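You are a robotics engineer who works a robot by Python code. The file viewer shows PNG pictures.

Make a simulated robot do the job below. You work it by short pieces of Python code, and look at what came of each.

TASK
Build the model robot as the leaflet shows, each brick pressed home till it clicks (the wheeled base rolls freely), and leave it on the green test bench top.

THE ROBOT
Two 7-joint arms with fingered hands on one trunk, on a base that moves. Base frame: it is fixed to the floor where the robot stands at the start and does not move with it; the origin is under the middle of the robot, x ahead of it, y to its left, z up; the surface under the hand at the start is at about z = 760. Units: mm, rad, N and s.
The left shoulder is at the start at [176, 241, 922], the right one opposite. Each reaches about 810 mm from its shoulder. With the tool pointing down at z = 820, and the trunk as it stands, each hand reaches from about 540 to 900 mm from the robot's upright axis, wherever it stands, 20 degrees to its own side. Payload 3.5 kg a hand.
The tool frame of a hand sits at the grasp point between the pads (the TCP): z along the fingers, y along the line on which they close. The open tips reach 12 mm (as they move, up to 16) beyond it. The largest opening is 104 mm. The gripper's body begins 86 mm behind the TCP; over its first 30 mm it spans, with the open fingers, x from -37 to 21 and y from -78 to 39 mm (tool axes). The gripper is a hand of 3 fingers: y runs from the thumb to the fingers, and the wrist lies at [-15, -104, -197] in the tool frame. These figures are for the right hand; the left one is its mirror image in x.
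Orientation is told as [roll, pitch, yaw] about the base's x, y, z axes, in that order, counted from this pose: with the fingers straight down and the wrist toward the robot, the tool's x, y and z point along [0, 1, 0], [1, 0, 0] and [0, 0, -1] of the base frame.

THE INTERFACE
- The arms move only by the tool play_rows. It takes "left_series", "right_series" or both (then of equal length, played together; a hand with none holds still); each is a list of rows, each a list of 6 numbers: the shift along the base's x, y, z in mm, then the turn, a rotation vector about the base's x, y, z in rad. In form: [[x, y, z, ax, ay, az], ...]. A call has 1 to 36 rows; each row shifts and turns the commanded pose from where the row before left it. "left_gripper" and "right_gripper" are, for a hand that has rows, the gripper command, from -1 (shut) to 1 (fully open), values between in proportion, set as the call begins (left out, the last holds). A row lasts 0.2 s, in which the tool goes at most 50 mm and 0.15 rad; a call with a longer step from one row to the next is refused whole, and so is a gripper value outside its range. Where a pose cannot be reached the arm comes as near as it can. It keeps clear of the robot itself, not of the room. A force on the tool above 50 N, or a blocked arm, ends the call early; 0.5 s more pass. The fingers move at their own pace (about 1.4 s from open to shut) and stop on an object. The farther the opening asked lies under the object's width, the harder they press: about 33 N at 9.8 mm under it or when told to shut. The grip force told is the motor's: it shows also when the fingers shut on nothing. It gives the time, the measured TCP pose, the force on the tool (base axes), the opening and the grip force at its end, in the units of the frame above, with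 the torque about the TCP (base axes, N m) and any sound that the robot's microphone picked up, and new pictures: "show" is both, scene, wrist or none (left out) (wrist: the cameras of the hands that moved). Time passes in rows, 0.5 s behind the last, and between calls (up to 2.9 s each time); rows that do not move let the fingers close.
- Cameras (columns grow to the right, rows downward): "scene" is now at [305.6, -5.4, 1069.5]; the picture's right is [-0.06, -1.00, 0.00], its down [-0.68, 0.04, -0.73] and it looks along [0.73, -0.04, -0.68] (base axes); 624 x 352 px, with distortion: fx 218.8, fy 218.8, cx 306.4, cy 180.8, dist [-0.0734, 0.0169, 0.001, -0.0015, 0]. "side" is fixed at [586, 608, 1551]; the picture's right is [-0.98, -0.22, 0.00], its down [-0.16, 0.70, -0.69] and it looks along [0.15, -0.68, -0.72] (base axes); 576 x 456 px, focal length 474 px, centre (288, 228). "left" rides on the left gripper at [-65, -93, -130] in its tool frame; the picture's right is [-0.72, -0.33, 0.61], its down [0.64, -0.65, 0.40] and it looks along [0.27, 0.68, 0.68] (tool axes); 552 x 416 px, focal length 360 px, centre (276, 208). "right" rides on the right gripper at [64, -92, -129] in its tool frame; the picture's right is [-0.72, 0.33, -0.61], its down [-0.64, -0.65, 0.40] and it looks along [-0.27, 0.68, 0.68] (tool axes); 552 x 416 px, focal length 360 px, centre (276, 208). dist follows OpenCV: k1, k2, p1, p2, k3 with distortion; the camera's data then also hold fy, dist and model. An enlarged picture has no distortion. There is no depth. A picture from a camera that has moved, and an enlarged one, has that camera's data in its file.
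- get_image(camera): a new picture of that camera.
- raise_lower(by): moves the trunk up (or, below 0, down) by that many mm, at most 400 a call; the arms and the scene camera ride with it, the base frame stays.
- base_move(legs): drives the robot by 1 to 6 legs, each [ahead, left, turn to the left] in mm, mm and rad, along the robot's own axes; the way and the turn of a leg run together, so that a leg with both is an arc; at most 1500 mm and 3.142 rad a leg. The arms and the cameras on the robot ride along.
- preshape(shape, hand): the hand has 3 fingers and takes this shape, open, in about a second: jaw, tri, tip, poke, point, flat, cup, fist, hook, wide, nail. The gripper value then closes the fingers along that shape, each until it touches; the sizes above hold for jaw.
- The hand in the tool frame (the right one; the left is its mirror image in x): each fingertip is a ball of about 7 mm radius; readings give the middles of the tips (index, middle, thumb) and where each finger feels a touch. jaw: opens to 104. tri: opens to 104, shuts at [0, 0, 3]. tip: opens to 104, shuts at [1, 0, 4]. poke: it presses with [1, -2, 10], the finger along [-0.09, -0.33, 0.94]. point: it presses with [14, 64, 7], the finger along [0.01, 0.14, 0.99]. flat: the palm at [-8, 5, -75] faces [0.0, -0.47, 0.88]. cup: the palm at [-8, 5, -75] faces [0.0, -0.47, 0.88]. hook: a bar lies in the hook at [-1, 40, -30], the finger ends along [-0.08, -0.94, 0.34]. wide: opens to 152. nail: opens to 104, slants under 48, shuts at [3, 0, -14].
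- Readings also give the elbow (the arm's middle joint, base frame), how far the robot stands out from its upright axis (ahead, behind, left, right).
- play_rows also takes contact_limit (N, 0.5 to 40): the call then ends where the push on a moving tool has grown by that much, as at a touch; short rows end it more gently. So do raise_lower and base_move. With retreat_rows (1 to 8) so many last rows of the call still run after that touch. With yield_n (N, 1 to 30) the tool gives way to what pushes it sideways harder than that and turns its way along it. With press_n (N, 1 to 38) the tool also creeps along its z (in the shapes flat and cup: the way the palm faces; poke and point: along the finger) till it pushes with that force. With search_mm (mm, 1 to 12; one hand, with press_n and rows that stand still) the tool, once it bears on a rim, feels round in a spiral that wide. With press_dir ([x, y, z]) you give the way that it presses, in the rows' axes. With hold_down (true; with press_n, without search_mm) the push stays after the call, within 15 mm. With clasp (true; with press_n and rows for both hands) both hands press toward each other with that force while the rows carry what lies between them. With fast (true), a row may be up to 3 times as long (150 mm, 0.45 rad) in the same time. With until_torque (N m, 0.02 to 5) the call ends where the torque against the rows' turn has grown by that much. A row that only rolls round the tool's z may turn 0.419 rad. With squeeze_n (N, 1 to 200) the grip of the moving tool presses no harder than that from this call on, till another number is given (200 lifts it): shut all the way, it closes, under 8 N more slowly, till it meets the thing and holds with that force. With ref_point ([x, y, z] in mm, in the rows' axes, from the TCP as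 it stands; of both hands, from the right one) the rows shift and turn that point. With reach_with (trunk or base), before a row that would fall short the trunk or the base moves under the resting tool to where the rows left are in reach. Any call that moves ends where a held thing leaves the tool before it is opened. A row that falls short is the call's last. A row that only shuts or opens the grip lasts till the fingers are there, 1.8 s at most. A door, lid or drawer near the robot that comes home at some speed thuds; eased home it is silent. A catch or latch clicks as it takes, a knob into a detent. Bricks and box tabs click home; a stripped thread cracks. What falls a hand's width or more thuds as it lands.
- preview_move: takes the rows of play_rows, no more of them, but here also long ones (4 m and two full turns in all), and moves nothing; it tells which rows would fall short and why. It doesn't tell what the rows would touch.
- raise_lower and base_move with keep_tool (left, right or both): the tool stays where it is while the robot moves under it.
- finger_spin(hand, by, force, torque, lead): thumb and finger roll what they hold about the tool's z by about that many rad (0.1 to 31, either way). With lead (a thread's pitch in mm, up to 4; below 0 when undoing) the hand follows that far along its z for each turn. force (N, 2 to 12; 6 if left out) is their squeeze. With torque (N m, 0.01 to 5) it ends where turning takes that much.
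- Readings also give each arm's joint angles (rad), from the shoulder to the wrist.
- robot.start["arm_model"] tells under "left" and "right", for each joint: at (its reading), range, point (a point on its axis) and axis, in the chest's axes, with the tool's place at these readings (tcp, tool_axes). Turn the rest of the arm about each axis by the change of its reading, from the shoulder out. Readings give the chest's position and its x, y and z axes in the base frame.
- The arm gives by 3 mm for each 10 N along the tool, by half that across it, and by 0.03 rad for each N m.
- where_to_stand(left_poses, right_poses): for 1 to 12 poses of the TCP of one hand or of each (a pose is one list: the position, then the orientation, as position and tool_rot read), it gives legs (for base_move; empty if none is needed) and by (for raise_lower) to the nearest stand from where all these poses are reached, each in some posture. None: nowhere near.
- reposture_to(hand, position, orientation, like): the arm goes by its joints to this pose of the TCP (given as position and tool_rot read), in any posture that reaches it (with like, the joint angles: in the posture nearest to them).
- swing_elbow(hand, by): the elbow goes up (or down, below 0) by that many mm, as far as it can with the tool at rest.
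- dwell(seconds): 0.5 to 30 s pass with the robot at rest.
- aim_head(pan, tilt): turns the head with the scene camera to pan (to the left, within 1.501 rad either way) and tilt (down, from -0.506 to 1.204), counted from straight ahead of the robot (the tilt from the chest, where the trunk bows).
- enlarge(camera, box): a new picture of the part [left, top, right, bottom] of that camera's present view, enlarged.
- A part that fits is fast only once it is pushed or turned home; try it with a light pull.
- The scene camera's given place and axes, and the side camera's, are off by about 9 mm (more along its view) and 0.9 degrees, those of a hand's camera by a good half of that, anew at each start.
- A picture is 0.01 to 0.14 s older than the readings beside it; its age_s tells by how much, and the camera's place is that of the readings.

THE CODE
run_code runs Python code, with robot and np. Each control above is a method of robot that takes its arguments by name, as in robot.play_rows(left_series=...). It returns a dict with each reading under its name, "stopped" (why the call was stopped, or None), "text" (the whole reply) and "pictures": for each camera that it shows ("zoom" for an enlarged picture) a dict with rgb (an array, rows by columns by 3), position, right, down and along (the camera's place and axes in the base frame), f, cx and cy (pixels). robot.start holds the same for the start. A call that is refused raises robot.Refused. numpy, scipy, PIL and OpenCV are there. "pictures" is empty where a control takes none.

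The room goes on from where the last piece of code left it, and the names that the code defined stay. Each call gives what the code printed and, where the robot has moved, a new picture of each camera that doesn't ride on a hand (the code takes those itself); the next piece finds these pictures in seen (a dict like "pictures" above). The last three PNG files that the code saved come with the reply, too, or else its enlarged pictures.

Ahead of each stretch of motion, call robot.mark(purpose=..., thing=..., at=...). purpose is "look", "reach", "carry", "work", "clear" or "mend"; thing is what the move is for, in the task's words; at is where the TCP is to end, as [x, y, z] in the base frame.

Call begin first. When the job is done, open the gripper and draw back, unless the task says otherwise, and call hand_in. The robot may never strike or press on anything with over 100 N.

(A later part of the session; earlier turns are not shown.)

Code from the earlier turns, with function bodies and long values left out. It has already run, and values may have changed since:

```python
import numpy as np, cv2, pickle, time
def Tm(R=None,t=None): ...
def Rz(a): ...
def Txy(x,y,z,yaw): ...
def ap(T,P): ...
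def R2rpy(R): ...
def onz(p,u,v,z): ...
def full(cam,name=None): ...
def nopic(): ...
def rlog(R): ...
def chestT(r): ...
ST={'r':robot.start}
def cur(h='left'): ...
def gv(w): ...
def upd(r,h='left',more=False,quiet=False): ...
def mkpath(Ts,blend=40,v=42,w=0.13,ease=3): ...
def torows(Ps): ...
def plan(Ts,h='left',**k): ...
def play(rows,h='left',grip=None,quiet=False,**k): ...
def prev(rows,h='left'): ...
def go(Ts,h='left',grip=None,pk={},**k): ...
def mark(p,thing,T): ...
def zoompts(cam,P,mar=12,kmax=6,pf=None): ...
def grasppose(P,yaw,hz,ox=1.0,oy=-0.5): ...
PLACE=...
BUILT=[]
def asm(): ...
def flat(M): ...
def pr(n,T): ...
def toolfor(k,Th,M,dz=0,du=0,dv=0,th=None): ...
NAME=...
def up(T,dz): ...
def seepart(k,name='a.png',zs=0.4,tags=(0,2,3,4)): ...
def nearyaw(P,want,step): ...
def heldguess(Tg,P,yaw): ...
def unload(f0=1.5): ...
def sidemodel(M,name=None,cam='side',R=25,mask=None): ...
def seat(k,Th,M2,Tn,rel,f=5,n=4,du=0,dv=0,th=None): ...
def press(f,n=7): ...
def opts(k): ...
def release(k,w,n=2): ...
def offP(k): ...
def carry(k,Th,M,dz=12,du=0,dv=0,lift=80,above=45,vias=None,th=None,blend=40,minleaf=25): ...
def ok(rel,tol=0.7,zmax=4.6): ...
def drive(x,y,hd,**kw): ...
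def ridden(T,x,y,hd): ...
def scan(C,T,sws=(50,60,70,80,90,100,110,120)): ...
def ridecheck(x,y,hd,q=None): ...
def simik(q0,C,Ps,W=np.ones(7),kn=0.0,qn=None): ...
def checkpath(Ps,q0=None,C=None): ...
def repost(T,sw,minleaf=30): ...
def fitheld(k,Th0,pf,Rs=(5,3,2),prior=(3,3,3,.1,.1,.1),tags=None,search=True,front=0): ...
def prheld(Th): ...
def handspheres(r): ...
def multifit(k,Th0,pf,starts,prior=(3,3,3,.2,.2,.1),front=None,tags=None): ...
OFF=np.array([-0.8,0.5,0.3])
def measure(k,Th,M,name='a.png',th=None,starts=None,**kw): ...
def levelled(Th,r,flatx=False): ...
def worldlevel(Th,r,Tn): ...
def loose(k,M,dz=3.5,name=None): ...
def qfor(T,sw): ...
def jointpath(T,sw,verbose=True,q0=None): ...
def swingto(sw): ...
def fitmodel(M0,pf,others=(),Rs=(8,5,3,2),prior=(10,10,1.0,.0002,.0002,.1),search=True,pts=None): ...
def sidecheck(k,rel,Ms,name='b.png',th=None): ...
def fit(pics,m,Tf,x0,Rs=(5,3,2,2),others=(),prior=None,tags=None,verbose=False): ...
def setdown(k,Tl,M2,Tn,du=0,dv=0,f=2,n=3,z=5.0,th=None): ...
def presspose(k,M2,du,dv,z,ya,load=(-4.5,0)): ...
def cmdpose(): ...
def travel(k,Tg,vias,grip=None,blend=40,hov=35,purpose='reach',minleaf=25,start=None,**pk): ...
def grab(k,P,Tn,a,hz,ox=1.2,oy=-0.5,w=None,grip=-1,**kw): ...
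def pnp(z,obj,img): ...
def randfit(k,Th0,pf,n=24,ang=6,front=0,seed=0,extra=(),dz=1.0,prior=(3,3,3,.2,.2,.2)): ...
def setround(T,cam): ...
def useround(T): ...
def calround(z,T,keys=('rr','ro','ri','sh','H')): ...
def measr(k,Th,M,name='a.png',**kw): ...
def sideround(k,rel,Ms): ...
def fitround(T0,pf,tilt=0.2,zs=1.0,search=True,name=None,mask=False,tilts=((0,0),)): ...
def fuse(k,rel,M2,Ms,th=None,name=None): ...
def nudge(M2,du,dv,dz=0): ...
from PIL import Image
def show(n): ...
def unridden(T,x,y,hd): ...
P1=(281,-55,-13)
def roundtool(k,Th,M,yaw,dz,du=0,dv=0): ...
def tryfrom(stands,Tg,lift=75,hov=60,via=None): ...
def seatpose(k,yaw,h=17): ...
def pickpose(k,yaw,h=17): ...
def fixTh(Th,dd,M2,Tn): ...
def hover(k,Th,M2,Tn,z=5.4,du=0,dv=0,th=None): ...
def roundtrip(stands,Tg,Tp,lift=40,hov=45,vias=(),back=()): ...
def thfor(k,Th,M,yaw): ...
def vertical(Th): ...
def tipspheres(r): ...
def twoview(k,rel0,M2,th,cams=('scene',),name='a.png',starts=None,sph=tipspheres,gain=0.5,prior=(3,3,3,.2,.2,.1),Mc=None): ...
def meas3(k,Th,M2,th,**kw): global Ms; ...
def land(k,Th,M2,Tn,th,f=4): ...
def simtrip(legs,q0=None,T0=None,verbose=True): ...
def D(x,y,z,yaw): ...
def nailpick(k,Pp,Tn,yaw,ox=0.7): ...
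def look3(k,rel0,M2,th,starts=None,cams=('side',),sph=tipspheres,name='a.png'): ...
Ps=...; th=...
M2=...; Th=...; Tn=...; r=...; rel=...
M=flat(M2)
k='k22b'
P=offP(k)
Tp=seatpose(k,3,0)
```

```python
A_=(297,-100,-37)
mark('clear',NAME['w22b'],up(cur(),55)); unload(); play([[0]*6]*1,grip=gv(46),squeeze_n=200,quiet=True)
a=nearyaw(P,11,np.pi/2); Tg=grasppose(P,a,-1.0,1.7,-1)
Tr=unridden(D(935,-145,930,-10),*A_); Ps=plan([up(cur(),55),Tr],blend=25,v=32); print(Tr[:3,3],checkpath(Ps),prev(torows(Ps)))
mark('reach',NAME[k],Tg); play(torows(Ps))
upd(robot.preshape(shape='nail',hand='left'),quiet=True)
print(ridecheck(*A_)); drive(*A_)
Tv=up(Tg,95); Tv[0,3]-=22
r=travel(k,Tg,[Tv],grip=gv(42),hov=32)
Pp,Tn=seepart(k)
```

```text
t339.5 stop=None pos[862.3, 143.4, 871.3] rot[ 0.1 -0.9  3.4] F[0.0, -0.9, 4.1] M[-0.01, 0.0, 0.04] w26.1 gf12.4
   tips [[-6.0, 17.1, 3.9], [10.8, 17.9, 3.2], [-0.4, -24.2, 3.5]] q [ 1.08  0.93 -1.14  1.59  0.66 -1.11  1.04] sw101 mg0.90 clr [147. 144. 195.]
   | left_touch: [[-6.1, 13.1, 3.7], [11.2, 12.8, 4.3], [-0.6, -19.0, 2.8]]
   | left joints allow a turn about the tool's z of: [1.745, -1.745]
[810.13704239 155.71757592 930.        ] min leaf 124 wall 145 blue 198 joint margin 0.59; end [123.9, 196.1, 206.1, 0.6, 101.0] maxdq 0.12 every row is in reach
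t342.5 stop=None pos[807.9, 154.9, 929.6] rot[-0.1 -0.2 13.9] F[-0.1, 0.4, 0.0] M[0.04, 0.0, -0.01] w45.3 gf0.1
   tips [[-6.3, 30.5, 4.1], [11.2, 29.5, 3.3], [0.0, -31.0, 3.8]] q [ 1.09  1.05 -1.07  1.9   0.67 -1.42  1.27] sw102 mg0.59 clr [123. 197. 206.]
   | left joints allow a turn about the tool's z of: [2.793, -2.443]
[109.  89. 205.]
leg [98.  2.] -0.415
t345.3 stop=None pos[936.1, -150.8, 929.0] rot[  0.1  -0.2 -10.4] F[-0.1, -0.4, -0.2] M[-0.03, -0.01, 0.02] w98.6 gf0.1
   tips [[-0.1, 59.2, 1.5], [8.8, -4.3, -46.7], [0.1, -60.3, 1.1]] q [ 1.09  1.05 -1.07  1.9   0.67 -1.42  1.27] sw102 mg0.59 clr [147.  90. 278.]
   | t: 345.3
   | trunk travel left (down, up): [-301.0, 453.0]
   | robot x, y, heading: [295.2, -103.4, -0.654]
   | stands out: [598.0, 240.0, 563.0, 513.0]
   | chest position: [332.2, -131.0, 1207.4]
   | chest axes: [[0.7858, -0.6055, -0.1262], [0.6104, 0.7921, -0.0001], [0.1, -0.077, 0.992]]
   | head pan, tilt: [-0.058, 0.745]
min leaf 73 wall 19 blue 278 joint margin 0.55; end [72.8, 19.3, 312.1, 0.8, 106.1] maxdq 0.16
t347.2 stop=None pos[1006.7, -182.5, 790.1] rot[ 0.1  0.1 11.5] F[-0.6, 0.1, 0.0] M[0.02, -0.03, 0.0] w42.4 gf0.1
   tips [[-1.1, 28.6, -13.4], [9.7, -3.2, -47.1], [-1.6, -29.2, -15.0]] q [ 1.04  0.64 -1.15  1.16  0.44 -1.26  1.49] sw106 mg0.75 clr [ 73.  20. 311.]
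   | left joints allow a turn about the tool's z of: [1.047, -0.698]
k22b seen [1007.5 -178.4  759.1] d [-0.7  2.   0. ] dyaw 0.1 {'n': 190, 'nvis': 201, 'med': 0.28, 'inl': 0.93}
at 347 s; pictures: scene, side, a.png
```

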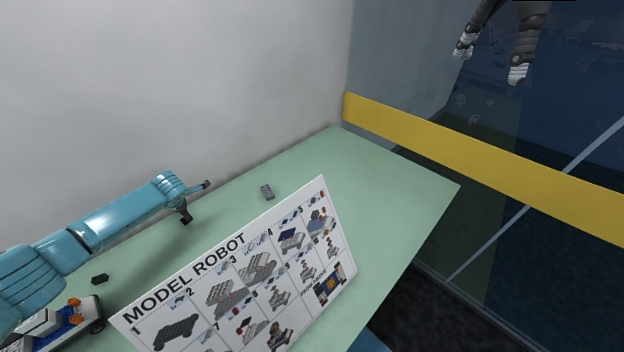

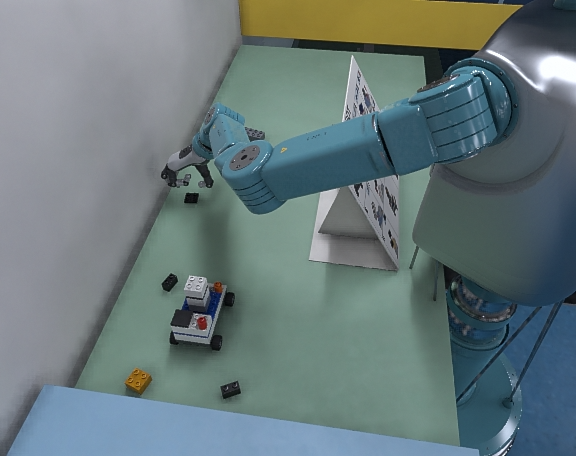

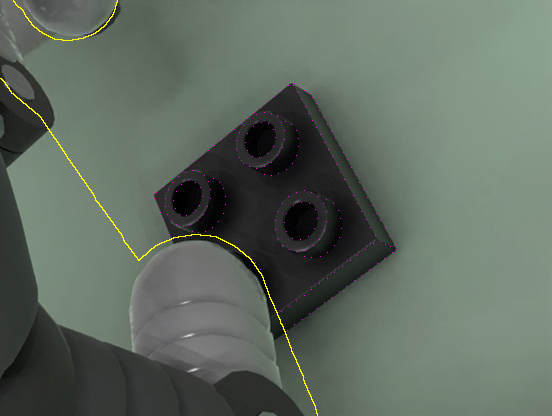

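```python
Ms=sidemodel(M); M=Tm(None,OFF)@Ms
Th=nailpick(k,Pp,Tn,11,ox=1.6)
th=thfor(k,Th,M,3); Tg=toolfor(k,vertical(Th),M,12,th=th); print(th,Tg[:3,3],np.degrees(R2rpy(Tg[:3,:3])))
B_=(280,-58,-14)
Tr=unridden(up(Tg,42),*B_); T1=up(cur(),19); Ps=mkpath([T1,up(T1,50),Tr],blend=35,v=38)
rows=[[0,0,5,0,0,0],[0,0,6,0,0,0],[0,0,8,0,0,0]]+torows(Ps); print(Tr[:3,3],checkpath([cur()]+Ps),prev(rows),len(rows))
q=simik(ST['r']['left_joint angles'],chestT(ST['r']),[cur()]+Ps)[-1]; rc=ridecheck(*B_,q=q); print(rc)
```

```text
side M [859.81 147.24 791.3 ] [  0.     0.   -86.61]
{'n': 2363, 'nvis': 2542, 'med': 0.49, 'inl': 0.8}
held: tool xyz [ 1.16 -1.45 -1.45] yaw -0.05 tilt about tool x -0.10, tool y -0.06
{'n': 253, 'nvis': 279, 'med': 0.405028818226182, 'inl': 0.9486166007905138}
t351.6 stop=None pos[1008.8, -180.8, 754.1] rot[ 0.   0.1 11.3] F[-1.5, 1.2, 4.5] M[0.0, 0.0, -0.01] w26.5 gf6.1
   tips [[-3.0, 19.9, -13.9], [8.8, -2.9, -56.0], [-1.7, -23.5, -16.0]] q [ 1.01  0.58 -1.16  1.02  0.4  -1.15  1.5 ] sw106 mg0.86 clr [ 57.  18. 314.]
   | left_mean force: [-1.28, 0.3, 3.72]
   | left_touch: [[-0.4, 14.7, -10.1], -, [-0.8, -17.3, -10.2]]
   | left joints allow a turn about the tool's z of: [0.873, -0.524]
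held: tool xyz [ 1.42 -1.03 -5.99] yaw 0.44 tilt about tool x 0.31, tool y 0.04
{'n': 165, 'nvis': 179, 'med': 0.29109551845693515, 'inl': 0.9151515151515152}
1.5707963267948966 [860.11581389 146.37828739 887.20996498] [0.         0.         2.94856158]
[ 909.01850658 -147.18765838  929.20996498] min leaf 66 wall 18 blue 269 joint margin 0.50; end [121.1, 116.8, 270.0, 0.5, 98.9] maxdq 0.19 every row is in reach 11
[121. 114. 219.]
at 352 s; pictures: scene, side, a.png
```

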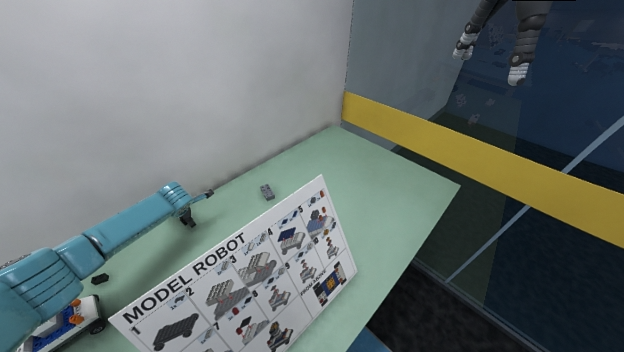

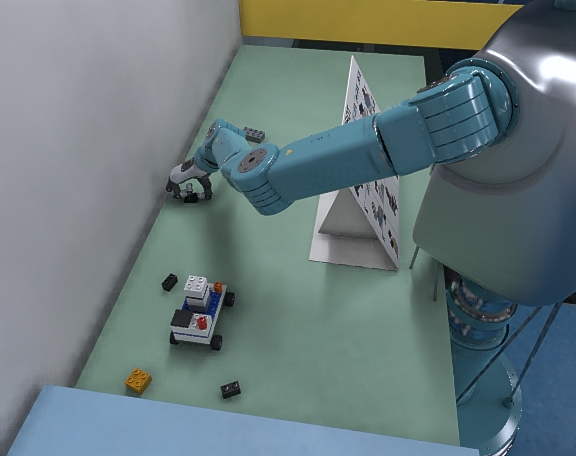

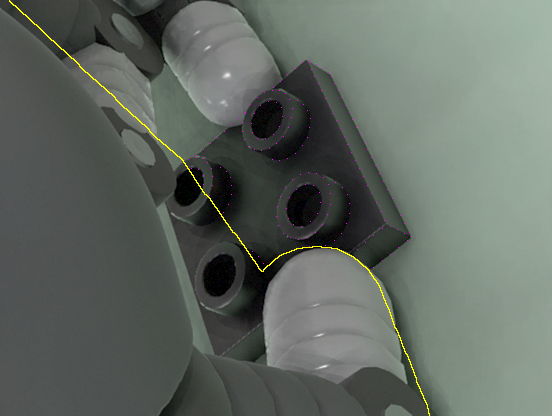

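```python
mark('carry',NAME[k],toolfor(k,Th,M,0,th=th)); r=play(rows)
if r['stopped'] is None and r['left_grip_width']>22:
    drive(*B_); go([up(Tg,20),Tg],blend=15,v=22)
    Th,M2,Tn,rel=measure(k,Th,M,th=th,starts=[(0,0,0),(1.5,0,0),(0,0,5),(0,0,-5),(0,0,10),(0,0,-10),(1.5,0,5),(1.5,0,-5),(1.5,0,13)],name='b.png')
    Th,M2,Tn,rel=look3(k,rel,M2,th,starts=[(0,0,0,0,0),(0,0,1,0,0),(0,0,0,0,-3),(0,0,0,0,3)])
    Tl=worldlevel(Th,ST['r'],Tn); pr('levelled rel',np.linalg.inv(M2@Tm(None,PLACE[k]))@Tn@Tl@Txy(0,0,0,-th))
```

```text
t354.3 stop=None pos[908.9, -146.0, 927.2] rot[ -0.1  -0.3 -20.7] F[-0.7, 0.1, 0.7] M[0.01, -0.03, 0.03] w25.5 gf6.4
   tips [[-2.6, 19.9, -13.2], [8.9, -2.3, -57.3], [-1.8, -22.1, -14.2]] q [ 1.05  1.14 -1.06  2.02  0.71 -1.31  1.17] sw99 mg0.50 clr [120. 118. 269.]
   | left_touch: [[1.1, 14.6, -8.6], -, [1.4, -17.3, -8.6]]
   | left joints allow a turn about the tool's z of: [3.665, -2.094]
leg [-34.  35.] 0.41
t356.3 stop=None pos[859.7, 150.0, 927.2] rot[ 0.1 -0.3  3.1] F[-0.2, -0.1, 0.2] M[-0.01, 0.01, -0.04] w26.0 gf6.0
   tips [[-2.6, 19.9, -13.2], [8.9, -2.5, -59.4], [-1.7, -21.9, -15.8]] q [ 1.05  1.14 -1.06  2.02  0.71 -1.31  1.17] sw99 mg0.50 clr [152. 145. 217.]
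   | t: 356.3
   | left_touch: [[0.5, 14.6, -8.9], -, [1.0, -17.3, -9.1]]
   | trunk travel left (down, up): [-300.0, 454.0]
   | robot x, y, heading: [280.8, -56.6, -0.244]
   | stands out: [572.0, 240.0, 577.0, 513.0]
   | chest position: [327.7, -68.4, 1204.3]
   | chest axes: [[0.9625, -0.2394, -0.1276], [0.2414, 0.9704, 0.0001], [0.1238, -0.0309, 0.9918]]
   | head pan, tilt: [-0.058, 0.745]
t357.4 stop=None pos[860.1, 145.9, 886.8] rot[ 0.1 -0.3  3.1] F[0.1, -0.2, 0.6] M[-0.03, -0.01, -0.01] w26.0 gf5.6
   tips [[-2.6, 19.9, -13.2], [8.9, -2.5, -59.4], [-1.7, -21.9, -15.8]] q [ 0.97  1.11 -1.09  1.97  0.62 -1.24  1.21] sw98 mg0.55 clr [147. 145. 199.]
   | left_touch: [[0.5, 15.2, -9.0], -, [1.8, -17.3, -8.8]]
   | left joints allow a turn about the tool's z of: [3.491, -2.094]
held: tool xyz [ 2.65 -0.39 -4.72] yaw -1.20 tilt about tool x 0.71, tool y 10.98
M [858.14 147.   790.26] [-0.000e+00  1.000e-02 -8.662e+01]
fits {'n': 156, 'nvis': 165, 'med': 0.33, 'inl': 0.92} {'n': 2209, 'nvis': 2426, 'med': 0.45, 'inl': 0.86}
part rel. seat (u,v,z) [-1.83  1.4  11.94] [-0.65 11.05 -1.45]
M [858.14 147.01 790.25] [-0.000e+00  1.000e-02 -8.663e+01]
side model fit 0.84 2141
  s7.07 inl0.86 n408 [-1.51  0.85 12.57] [-0.62 10.87 -1.44]
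  s7.06 inl0.86 n406 [-1.51  0.85 12.57] [-0.62 10.88 -1.43]
  s7.06 inl0.86 n407 [-1.51  0.85 12.57] [-0.62 10.87 -1.44]
  s7.05 inl0.86 n408 [-1.51  0.85 12.58] [-0.64 10.87 -1.44]
held: tool xyz [ 2.33 -0.93 -5.35] yaw -1.20 tilt about tool x 0.69, tool y 10.80
levelled rel [-0.82  0.85 12.41] [-0.39 -0.01 -1.47]
at 357 s; pictures: scene, side, b.png, a.png
```

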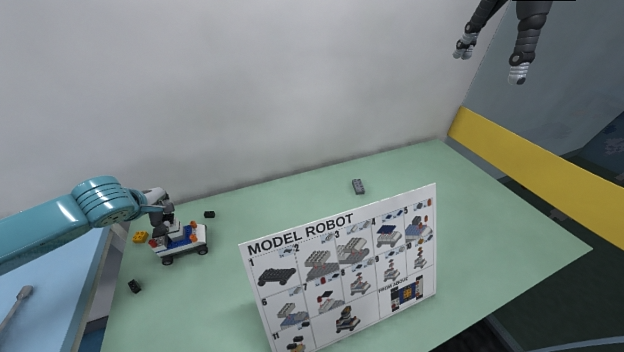

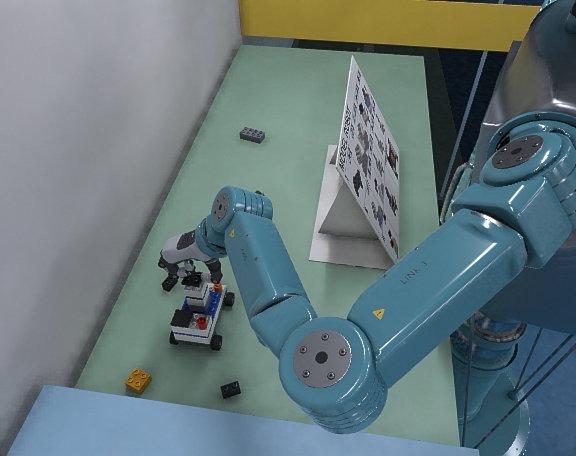

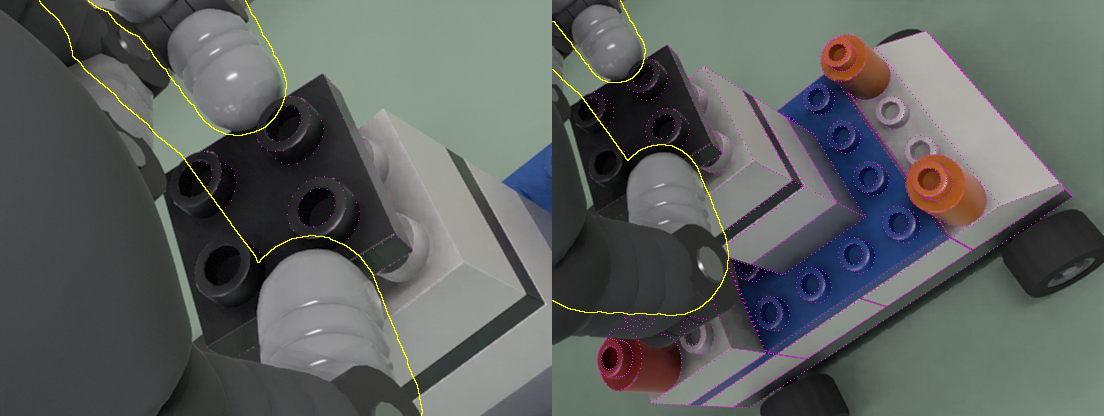

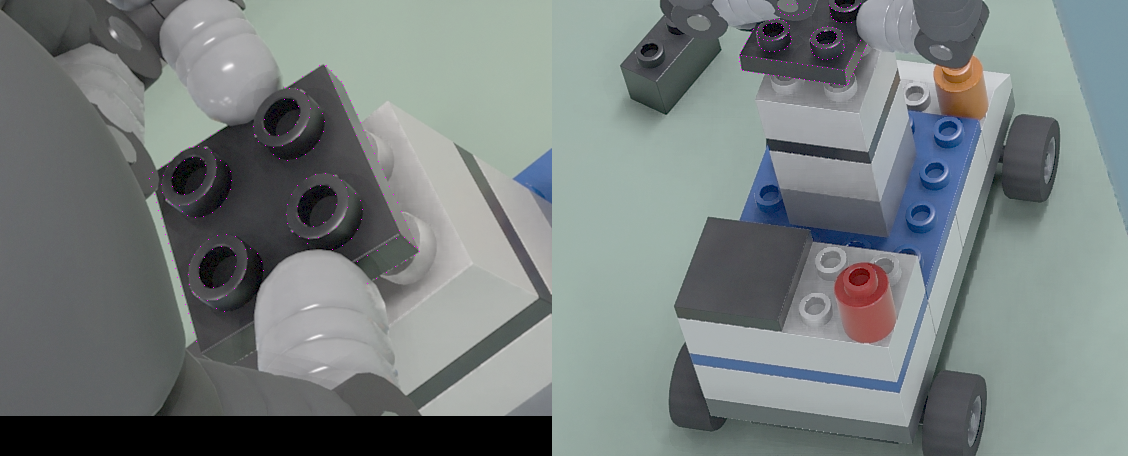

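```python
Tv_=vertical(Tl); Tg=toolfor(k,Tv_,M2,8.8,du=0.7,th=th); d=np.r_[(Tg-Tn)[:3,3],rlog(Tg[:3,:3]@Tn[:3,:3].T)]; print(d.round(3))
mark('carry',NAME[k],toolfor(k,Tv_,M2,3.6,th=th))
play([np.r_[d[:2]*0.7,d[2]*0.3,0,0,d[5]],np.r_[d[:2]*0.3,d[2]*0.7,0,0,0]])
r0=rel.copy(); r0[:3,:3]=Rz(d[5])@r0[:3,:3]; r0[:3,3]=[0,0,8.9]
Th,M2,Tn,rel=look3(k,r0,M2,th,starts=[(0,0,0,0,0),(0,0,1,0,0),(0,0,-1,0,0),(0,1,0,0,0),(0,-1,0,0,0),(0,0,0,0,-3)])
Tl=worldlevel(Th,ST['r'],Tn); lev=np.linalg.inv(M2@Tm(None,PLACE[k]))@Tn@Tl@Txy(0,0,0,-th); pr('levelled rel',lev)
```

```text
[-7.480e-01 -1.546e+00 -3.612e+00 -2.000e-03  5.000e-03  2.600e-02]
t358.1 stop=None pos[860.1, 145.0, 883.4] rot[ 0.  -0.2  4.4] F[-0.6, 0.1, -0.3] M[-0.01, -0.01, 0.01] w26.0 gf5.8
   tips [[-2.6, 19.9, -13.2], [8.9, -2.5, -59.4], [-1.7, -21.9, -15.8]] q [ 0.96  1.09 -1.09  1.96  0.6  -1.26  1.23] sw98 mg0.55 clr [146. 146. 197.]
   | left_touch: [[0.5, 15.6, -8.7], -, [2.0, -17.7, -8.9]]
   | left joints allow a turn about the tool's z of: [3.491, -2.094]
M [858.09 147.16 791.11] [ -0.     0.   -86.65]
side model fit 0.84 2113
  s7.01 inl0.86 n415 [-0.36  0.43  8.43] [-0.75 10.78 -0.15]
  s6.99 inl0.85 n415 [-0.36  0.43  8.42] [-0.77 10.81 -0.13]
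  s6.99 inl0.85 n417 [-0.37  0.42  8.43] [-0.78 10.84 -0.13]
  s6.97 inl0.85 n414 [-0.38  0.42  8.43] [-0.8  10.87 -0.13]
held: tool xyz [ 2.18 -1.12 -5.54] yaw -1.24 tilt about tool x 0.73, tool y 10.76
levelled rel [0.27 0.44 8.31] [-0.52 -0.01 -0.17]
at 358 s; pictures: scene, side, a.png
```

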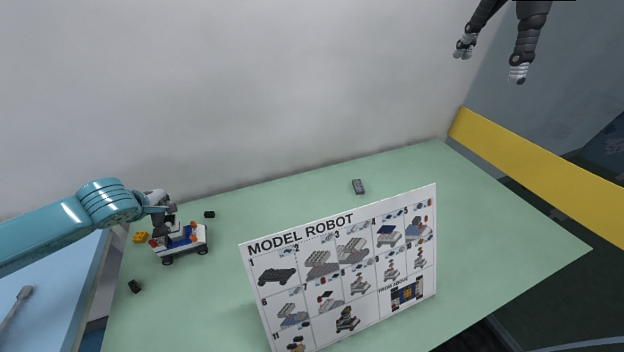

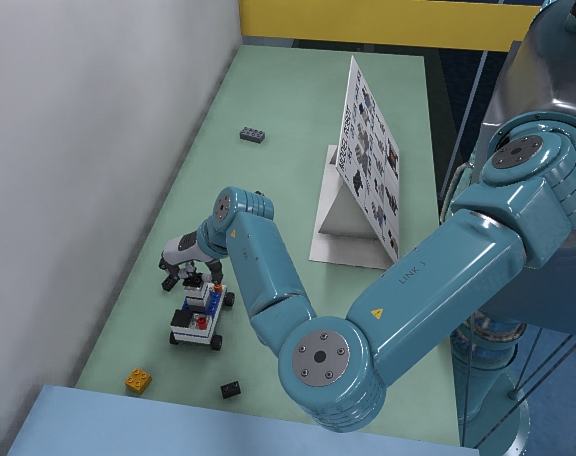

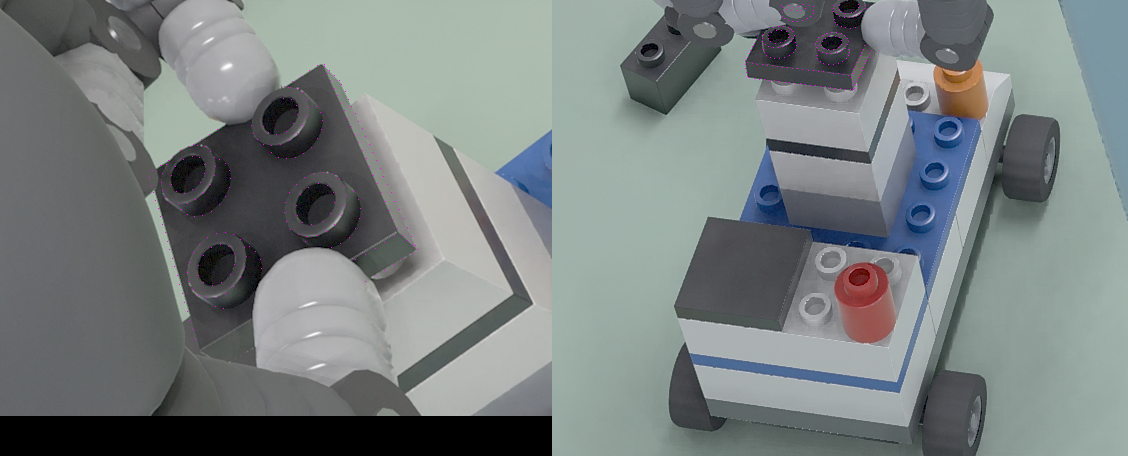

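```python
mark('work',NAME[k],toolfor(k,Tv_,M2,0,th=th))
r=play([nudge(M2,0.4,-0.4,-0.6),nudge(M2,0,0,-0.8)]+[[0]*6]*4,press_n=3,press_dir=[0,0,-1])
Th,M2,Tn,rel=look3(k,Tm(None,[0,0,3.6]),M2,th,starts=[(u_,0,z_,0,b_) for u_ in(-1,0,1) for z_ in(0,1) for b_ in (0,5)])
tilt=np.degrees(np.arccos(rel[2,2]))
if abs(rel[0,3])<0.55 and abs(rel[1,3])<0.45 and rel[2,3]-8*np.sin(np.radians(tilt))<3.7:
    r=play([[0]*6]*9,press_n=16,press_dir=[0,0,-1],squeeze_n=11)
    Th,M2,Tn,rel=look3(k,Tm(None,[0,0,0]),M2,th,starts=[(0,0,z_,0,b_) for z_ in(0,1,2) for b_ in (0,3)])
```

```text
t359.5 stop=None pos[859.2, 143.6, 879.4] rot[-0.1 -0.3  4.4] F[-0.2, -0.2, 3.4] M[0.0, 0.03, -0.03] w26.3 gf6.3
   tips [[-2.6, 19.9, -13.2], [8.9, -2.5, -59.4], [-1.7, -21.9, -15.8]] q [ 0.96  1.09 -1.09  1.96  0.59 -1.25  1.24] sw98 mg0.56 clr [146. 146. 197.]
   | left_mean force: [0.33, 0.11, 2.44]
   | left_touch: [[-0.1, 15.4, -9.3], -, [1.5, -17.3, -8.2]]
   | left joints allow a turn about the tool's z of: [3.491, -2.094]
M [858.22 146.05 791.92] [ -0.    -0.   -86.66]
side model fit 0.84 2048
  s6.86 inl0.86 n417 [ 0.31 -0.13  3.81] [-0.24  1.61 -0.34]
  s6.84 inl0.86 n417 [ 0.31 -0.13  3.81] [-0.23  1.65 -0.35]
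  s6.84 inl0.86 n415 [ 0.35 -0.13  3.8 ] [-0.25  1.46 -0.43]
  s6.84 inl0.85 n418 [ 0.3  -0.14  3.81] [-0.26  1.67 -0.33]
held: tool xyz [ 1.76 -1.09 -5.68] yaw -1.43 tilt about tool x 0.53, tool y 1.72
t361.5 stop=None pos[858.7, 144.1, 872.7] rot[-0.2 -0.7  4.3] F[-1.9, 0.5, 15.5] M[-0.03, 0.0, 0.06] w27.2 gf11.6
   tips [[-1.7, 19.3, -14.8], [8.9, -2.5, -59.4], [-0.9, -21.8, -15.9]] q [ 0.94  1.08 -1.1   1.95  0.56 -1.24  1.25] sw98 mg0.57 clr [144. 147. 197.]
   | left_mean force: [-1.11, -0.09, 11.63]
   | left_touch: [[-3.0, 15.6, -13.0], -, [-1.2, -16.0, -12.1]]
   | left joints allow a turn about the tool's z of: [3.491, -2.269]
M [857.79 145.79 792.05] [ -0.     0.   -86.75]
side model fit 0.84 1991
  s6.41 inl0.86 n391 [0.21 0.05 2.28] [ 1.75  5.88 -0.12]
  s4.58 inl0.76 n298 [-0.35  0.63  0.59] [-0.77  4.41  0.43]
  s4.47 inl0.75 n296 [0.12 0.47 0.3 ] [0.35 1.63 1.  ]
  s4.46 inl0.75 n298 [0.08 0.41 0.25] [-0.02  1.88  0.84]
held: tool xyz [  2.18  -0.99 -10.11] yaw -1.27 tilt about tool x -1.10, tool y 6.08
at 362 s; pictures: scene, side, a.png
```

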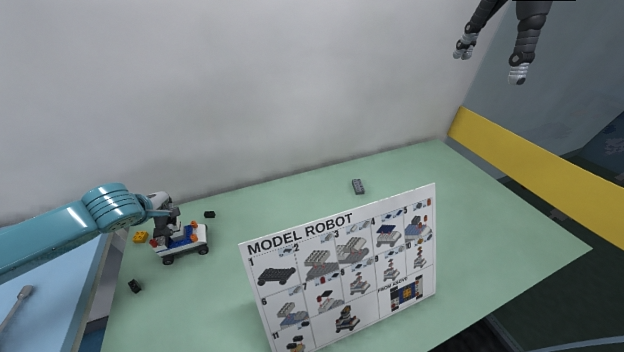

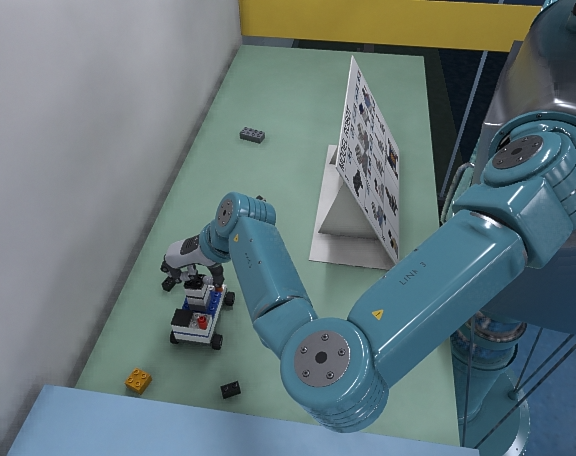

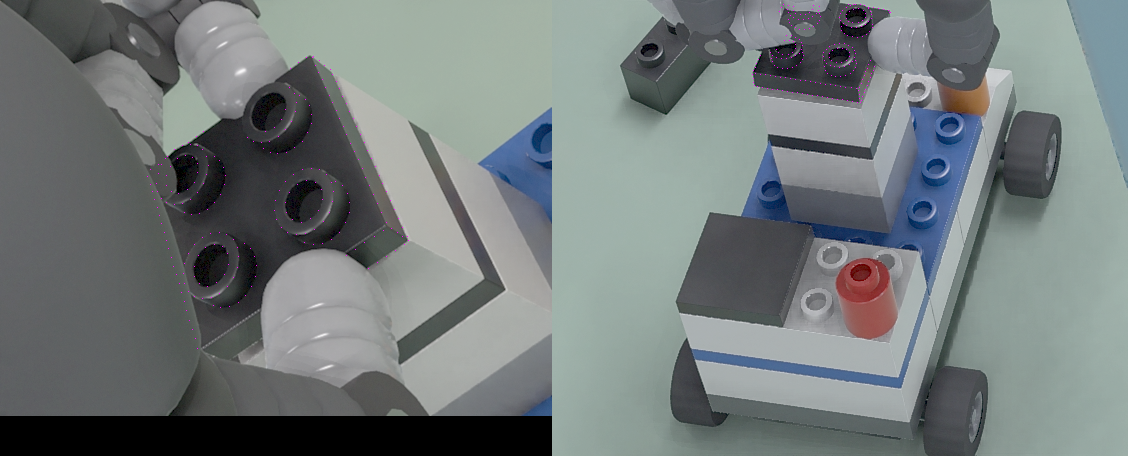

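```python
Tp=presspose(k,M2,-1.5,0,15.5,np.radians(4)); print(Tp[:3,3],cur()[:3,3])
mark('mend',NAME[k],up(Tp,-5)); unload()
play([[0]*6]*1,grip=gv(40),squeeze_n=200,quiet=True)
T1=cur(); T1[2,3]=Tp[2,3]+2; play(torows(mkpath([cur(),T1],v=14,ease=2)),quiet=True)
r=play(torows(mkpath([cur(),Tp],v=3,ease=0))+[[0]*6]*2,grip=gv(3))
Th_,M2,Tn,rel=look3(k,rel,M2,th,starts=[(0,0,0,0,0),(0,0,0.7,0,0),(0,0,-1,0,-3)])
print('plate centre in tool',(np.linalg.inv(Tn)@M2@Tm(None,PLACE[k])@rel@Tm(None,[0,0,10]))[:3,3].round(1))
```

```text
[857.40291755 151.77304664 890.15213682] [858.7 144.1 872.7]
t362.1 stop=None pos[859.7, 142.8, 874.6] rot[-0.1 -0.3  4.4] F[1.0, 0.3, 3.2] M[-0.03, 0.05, 0.01] w26.2 gf10.9
   tips [[-1.3, 19.0, -13.6], [8.9, -2.5, -59.4], [0.2, -22.3, -14.5]] q [ 0.95  1.08 -1.09  1.95  0.58 -1.25  1.24] sw98 mg0.56 clr [145. 147. 195.]
   | left_touch: [[-1.1, 15.3, -14.1], -, [-0.1, -17.1, -13.4]]
   | left joints allow a turn about the tool's z of: [3.491, -2.094]
t366.3 stop=None pos[857.4, 152.2, 888.1] rot[0.2 0.2 4. ] F[0.4, 0.3, 0.1] M[0.0, 0.0, 0.0] w8.4 gf0.1
   tips [[-3.5, 10.3, -12.5], [8.3, -3.4, -48.2], [-2.8, -13.0, -15.0]] q [ 0.96  1.12 -1.07  1.98  0.63 -1.26  1.21] sw98 mg0.54 clr [150. 148. 193.]
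   | left_mean force: [0.16, -0.03, 0.1]
   | left joints allow a turn about the tool's z of: [3.491, -2.094]
M [858.   145.97 791.91] [ -0.     0.   -86.69]
side model fit 0.85 2116
  s6.31 inl0.88 n304 [0.03 0.01 2.35] [ 1.34  6.42 -0.16]
  s6.30 inl0.87 n304 [0.03 0.01 2.33] [ 1.29  6.42 -0.17]
  s6.28 inl0.86 n303 [0.04 0.01 2.34] [ 1.27  6.39 -0.18]
held: tool xyz [-6.69  0.36  5.22] yaw -0.71 tilt about tool x -1.63, tool y 6.26
plate centre in tool [-7.8  0.1 -4.7]
at 366 s; pictures: scene, side, a.png
```

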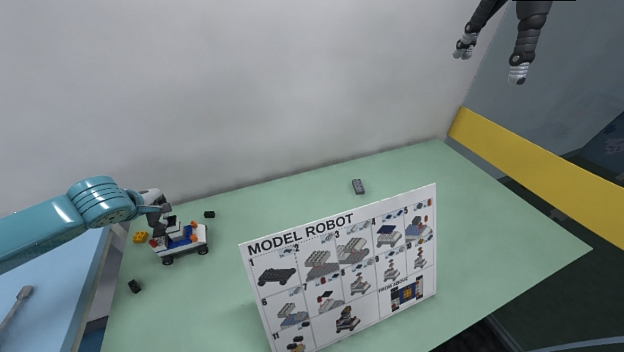

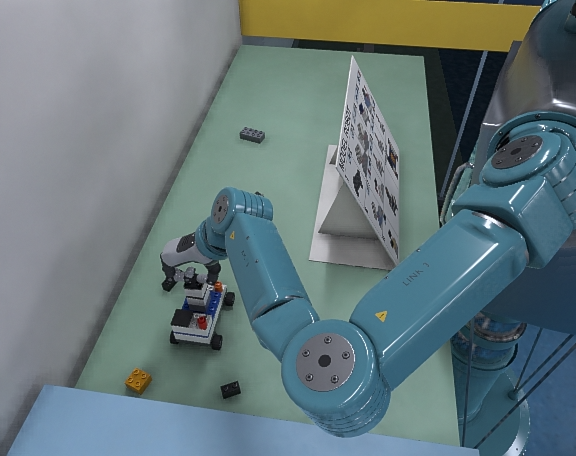

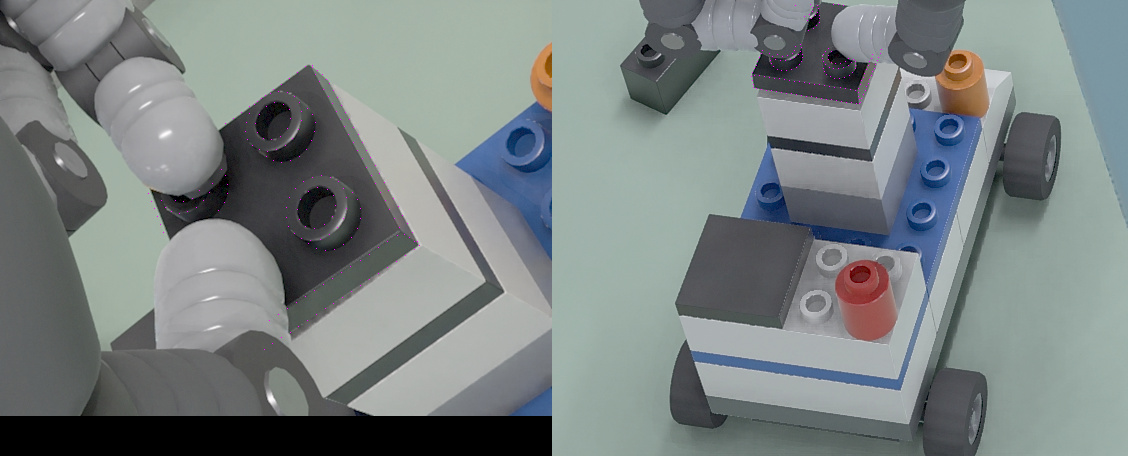

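```python
mark('work',NAME[k],up(cur(),-7))
r=play([nudge(M2,1.0,0,0)]+[[0]*6]*2,press_n=3,press_dir=[0,0,-1],quiet=True)
r=play([[0]*6]*7,press_n=20,press_dir=[0,0,-1])
Th_,M2,Tn,rel=look3(k,Tm(None,[0,0,0]),M2,th,starts=[(0,0,z_,0,b_) for z_ in(0,1,2) for b_ in (0,3,-3)])
```

```text
t369.7 stop=None pos[860.1, 150.1, 881.4] rot[ 0.  -0.5  4. ] F[0.5, 0.4, 17.8] M[-0.01, 0.04, 0.0] w5.2 gf6.8
   tips [[-4.3, 6.1, -16.7], [9.1, -4.0, -56.0], [-2.8, -5.6, -18.4]] q [ 0.94  1.11 -1.07  1.96  0.6  -1.23  1.22] sw98 mg0.56 clr [150. 146. 192.]
   | left_mean force: [0.12, -0.23, 14.58]
   | left_touch: [[-3.1, 4.7, -11.6], -, [0.1, -4.3, -12.4]]
   | left joints allow a turn about the tool's z of: [3.491, -2.269]
   | heard: click
M [858.06 145.32 791.7 ] [ -0.     0.   -86.67]
side model fit 0.85 2120
  s5.99 inl0.92 n288 [ 0.1  -0.03  0.33] [-0.5   1.37  0.02]
  s5.99 inl0.91 n288 [ 0.09 -0.01  0.31] [-0.45  1.39  0.  ]
  s5.97 inl0.90 n289 [ 0.1  -0.02  0.31] [-0.5   1.35  0.02]
  s5.97 inl0.90 n289 [ 0.1  -0.01  0.31] [-0.49  1.36  0.01]
held: tool xyz [-4.61 -2.63 -0.37] yaw -0.61 tilt about tool x 1.07, tool y 1.36
at 370 s; pictures: scene, side, a.png
```

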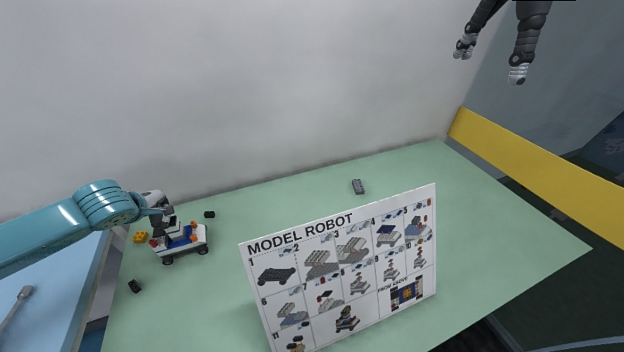

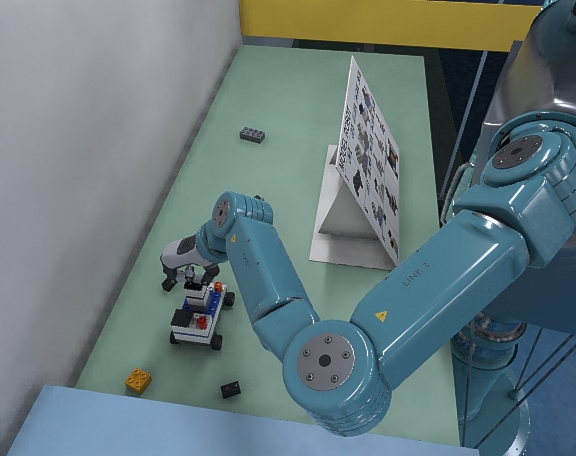

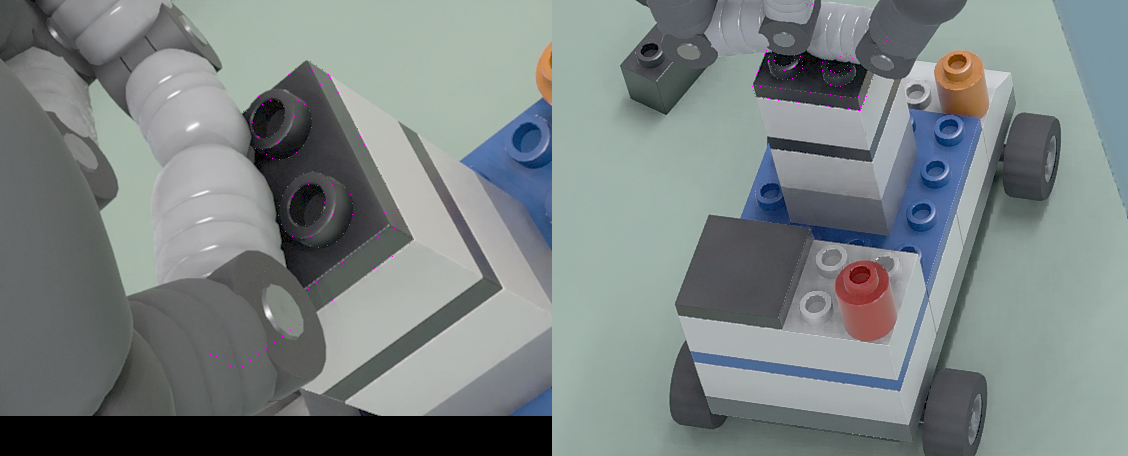

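```python
BUILT.append('k22b'); M=flat(M2)
k='g24'; P=offP(k); Tp=seatpose(k,3,17); a=nearyaw(P,-12,np.pi); Tg=grasppose(P,a,17.5,1.2); print(np.degrees(a))
for A_ in [(298,-245,-45),(298,-250,-52),(300,-300,-45),(298,-220,-56),(298,-300,-55)]:
    print(A_); simtrip([[45,(D(925,-430,925,-20),A_)],A_,[up(Tg,80),Tg],[60,(up(Tp,45),P1)],P1,[Tp]])
```

```text
-11.501968343588318
(298, -245, -45)
   arm to [913. 108. 925.] min leaf 149 wall 95 blue 198 joint margin 0.53; end [176.1, 95.0, 198.7, 0.6, 107.5] maxdq 0.10
   drive (298, -245, -45) clr [ 67.  80. 199.] TCP [ 925. -430.  925.]
   arm to [ 928. -458.  777.] min leaf 23 wall 116 blue 464 joint margin 0.57; end [23.1, 115.7, 481.7, 0.8, 108.3] maxdq 0.11
   arm to [ 894. -381.  949.] min leaf 28 wall 116 blue 419 joint margin 0.50; end [84.5, 149.1, 418.7, 0.5, 102.2] maxdq 0.17
   drive (281, -55, -13) clr [ 83. 123. 223.] TCP [858. 145. 949.]
   arm to [858. 145. 904.] min leaf 146 wall 147 blue 207 joint margin 0.51; end [145.9, 147.3, 207.3, 0.5, 100.2] maxdq 0.05
   q [ 1.    1.08 -1.06  1.97  0.65 -1.29  1.17]
(298, -250, -52)
   arm to [886. 188. 925.] min leaf 149 wall 119 blue 179 joint margin 0.52; end [198.0, 119.0, 179.2, 0.6, 100.9] maxdq 0.05
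   drive (298, -250, -52) clr [ 81.  81. 179.] TCP [ 925. -430.  925.]
   arm to [ 928. -458.  777.] min leaf 40 wall 116 blue 472 joint margin 0.59; end [40.2, 115.7, 486.2, 0.8, 101.7] maxdq 0.11
   arm to [ 873. -457.  949.] min leaf 44 wall 116 blue 476 joint margin 0.50; end [76.8, 177.2, 476.2, 0.5, 102.1] maxdq 0.12
   drive (281, -55, -13) clr [ 77. 124. 223.] TCP [858. 145. 949.]
   arm to [858. 145. 904.] min leaf 146 wall 147 blue 207 joint margin 0.51; end [145.9, 147.3, 207.3, 0.5, 100.1] maxdq 0.05
   q [ 1.    1.08 -1.06  1.97  0.65 -1.29  1.17]
(300, -300, -45)
   arm to [883. 154. 925.] min leaf 149 wall 122 blue 196 joint margin 0.53; end [172.8, 122.2, 208.6, 0.6, 102.4] maxdq 0.06
   drive (300, -300, -45) clr [ 73.  96. 209.] TCP [ 925. -430.  925.]
   arm to [ 928. -458.  777.] min leaf 30 wall 116 blue 470 joint margin 0.61; end [30.4, 115.7, 484.6, 0.8, 103.3] maxdq 0.10
   arm to [ 896. -436.  949.] min leaf 34 wall 116 blue 465 joint margin 0.50; end [84.3, 150.6, 464.6, 0.5, 102.2] maxdq 0.12
   drive (281, -55, -13) clr [ 81. 124. 223.] TCP [858. 145. 949.]
   arm to [858. 145. 904.] min leaf 146 wall 147 blue 207 joint margin 0.51; end [145.9, 147.3, 207.3, 0.5, 100.2] maxdq 0.05
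   q [ 1.    1.08 -1.06  1.97  0.65 -1.29  1.17]
(298, -220, -56)
   arm to [887. 207. 925.] min leaf 149 wall 117 blue 164 joint margin 0.52; end [213.6, 117.1, 163.7, 0.6, 100.1] maxdq 0.05
   drive (298, -220, -56) clr [ 86.  71. 164.] TCP [ 925. -430.  925.]
   arm to [ 928. -458.  777.] min leaf 45 wall 116 blue 474 joint margin 0.58; end [44.7, 115.7, 487.6, 0.8, 100.8] maxdq 0.11
   arm to [ 857. -467.  949.] min leaf 48 wall 116 blue 481 joint margin 0.50; end [63.9, 195.1, 482.3, 0.5, 102.0] maxdq 0.11
   drive (281, -55, -13) clr [ 64. 123. 224.] TCP [858. 145. 949.]
   arm to [858. 145. 904.] min leaf 146 wall 147 blue 207 joint margin 0.51; end [145.9, 147.3, 207.3, 0.5, 100.0] maxdq 0.05
   q [ 1.    1.08 -1.07  1.97  0.65 -1.29  1.17]
(298, -300, -55)
   arm to [839. 257. 925.] min leaf 149 wall 146 blue 132 joint margin 0.46; end [221.2, 161.6, 132.0, 0.5, 89.5] maxdq 0.09
   drive (298, -300, -55) clr [104.  95. 132.] TCP [ 925. -430.  925.]
   arm to [ 928. -458.  777.] min leaf 59 wall 116 blue 496 joint margin 0.49; end [58.7, 115.7, 504.3, 0.8, 91.1] maxdq 0.10
   arm to [ 861. -537.  949.] min leaf 62 wall 116 blue 504 joint margin 0.50; end [76.6, 195.0, 544.2, 0.5, 101.9] maxdq 0.10
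   drive (281, -55, -13) clr [ 77. 125. 224.] TCP [858. 145. 949.]
   arm to [858. 145. 904.] min leaf 146 wall 147 blue 207 joint margin 0.51; end [145.9, 147.3, 207.3, 0.5, 99.9] maxdq 0.05
   q [ 1.    1.08 -1.07  1.97  0.65 -1.29  1.17]
at 370 s; pictures: none, as the robot has not moved
```

```python
pf=full('side')
for uv in [(245,45),(425,57),(440,400),(460,446)]: print(uv,onz(pf,*uv,760).round(0))
A_=(298,-270,-52); r=ST['r']
print('right tcp',ridden(Tm(None,r['right_position']),*A_)[:3,3].round(0),'elbow',ridden(Tm(None,r['right_elbow']),*A_)[:3,3].round(0))
simtrip([[45,(D(925,-430,930,-18),A_)],A_,[up(Tg,80),Tg],[60,(up(Tp,45),P1)],P1,[Tp]]); nopic()
```

```text
(245, 45) [ 1107. -1006.   760.]
(425, 57) [  460. -1046.   760.]
(440, 400) [410. 212. 760.]
(460, 446) [378. 283. 760.]
right tcp [ 368. -816. 1268.] elbow [  35. -639. 1428.]
   arm to [873. 204. 930.] min leaf 149 wall 131 blue 170 joint margin 0.52; end [201.1, 130.7, 169.9, 0.6, 99.1] maxdq 0.06
   drive (298, -270, -52) clr [ 85.  87. 170.] TCP [ 925. -430.  930.]
   arm to [ 928. -458.  777.] min leaf 44 wall 116 blue 478 joint margin 0.59; end [43.5, 115.7, 489.4, 0.8, 99.3] maxdq 0.10
   arm to [ 873. -477.  949.] min leaf 47 wall 116 blue 488 joint margin 0.50; end [75.8, 178.5, 493.5, 0.5, 102.0] maxdq 0.10
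   drive (281, -55, -13) clr [ 76. 124. 224.] TCP [858. 145. 949.]
   arm to [858. 145. 904.] min leaf 146 wall 147 blue 207 joint margin 0.51; end [145.9, 147.3, 207.3, 0.5, 100.0] maxdq 0.05
   q [ 1.    1.08 -1.07  1.97  0.65 -1.29  1.17]
at 370 s; pictures: z.png
```

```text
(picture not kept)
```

```python
mark('clear',NAME['k22b'],up(cur(),45))
Tr=unridden(D(925,-430,932,-18),*A_); Ps=plan([up(cur(),40),Tr],blend=20,v=26); print(checkpath(Ps),prev(torows(Ps)))
r=play([[0,0,5,0,0,0],[0,0,5,0,0,0]]+torows(Ps),grip=gv(9),squeeze_n=200)
mark('reach',NAME[k],Tg)
if r['stopped'] is None:
    upd(robot.preshape(shape='jaw',hand='left'),quiet=True)
    print(ridecheck(*A_)); drive(*A_)
    r=travel(k,Tg,[up(Tg,80)],grip=gv(82),hov=35)
    Pp,Tn=seepart(k); Ms=sidemodel(M,name='b.png'); z=zoompts('side',ap(Ms,asm()['P'][::20]),mar=3); Image.fromarray(z['rgb']).resize((1152,912),Image.LANCZOS).save('c.png')
```

```text
min leaf 149 wall 131 blue 171 joint margin 0.52; end [201.4, 130.7, 171.3, 0.6, 99.2] maxdq 0.06 every row is in reach
t371.8 stop=None pos[870.1, 204.7, 931.6] rot[-0.2  0.7 20.1] F[0.0, -0.6, 0.2] M[0.01, 0.01, 0.02] w11.0 gf0.1
   tips [[-3.3, 11.4, -12.7], [7.7, -4.1, -47.6], [-2.0, -12.8, -14.9]] q [ 1.    1.17 -0.97  1.95  0.7  -1.44  1.32] sw100 mg0.56 clr [203. 133. 169.]
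   | left joints allow a turn about the tool's z of: [3.491, -2.094]
[ 86.  88. 170.]
leg [ 133. -173.] -0.664
t375.6 stop=None pos[926.9, -419.8, 932.5] rot[ -0.2   0.7 -17.5] F[0.2, 0.1, 0.3] M[0.03, -0.01, -0.05] w102.5 gf0.1
   tips [[-5.6, 59.1, 2.8], [10.6, 58.9, 4.3], [-0.5, -59.2, 2.2]] q [ 1.    1.17 -0.97  1.95  0.7  -1.44  1.32] sw100 mg0.56 clr [ 91. 115. 468.]
   | t: 375.6
   | trunk travel left (down, up): [-300.0, 454.0]
   | robot x, y, heading: [302.2, -268.9, -0.9]
   | stands out: [570.0, 240.0, 581.0, 513.0]
   | chest position: [330.0, -305.2, 1204.9]
   | chest axes: [[0.6185, -0.7753, -0.1277], [0.7817, 0.6236, 0.0005], [0.0793, -0.1001, 0.9918]]
   | head pan, tilt: [-0.058, 0.745]
min leaf 51 wall 115 blue 470 joint margin 0.57; end [51.2, 115.8, 486.3, 0.7, 101.6] maxdq 0.08
t377.2 stop=None pos[928.2, -457.3, 811.5] rot[  0.   -0.1 -11.6] F[-0.4, 1.0, 0.1] M[0.01, 0.03, -0.01] w82.2 gf0.0
   tips [[-6.7, 46.9, 4.4], [11.1, 48.1, 3.7], [0.9, -49.4, 3.3]] q [ 0.87  0.91 -1.06  1.66  0.43 -1.32  1.48] sw103 mg0.68 clr [ 49. 117. 484.]
   | left joints allow a turn about the tool's z of: [1.047, -1.745]
g24 seen [ 928.7 -454.7  759.2] d [-0.1  2.2  0.1] dyaw 0.0 {'n': 393, 'nvis': 461, 'med': 0.3, 'inl': 0.97}
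side M [859.75 147.43 791.3 ] [  0.     0.   -86.72]
{'n': 2437, 'nvis': 2639, 'med': 0.49, 'inl': 0.81}
at 377 s; pictures: scene, side, a.png, b.png, c.png
```

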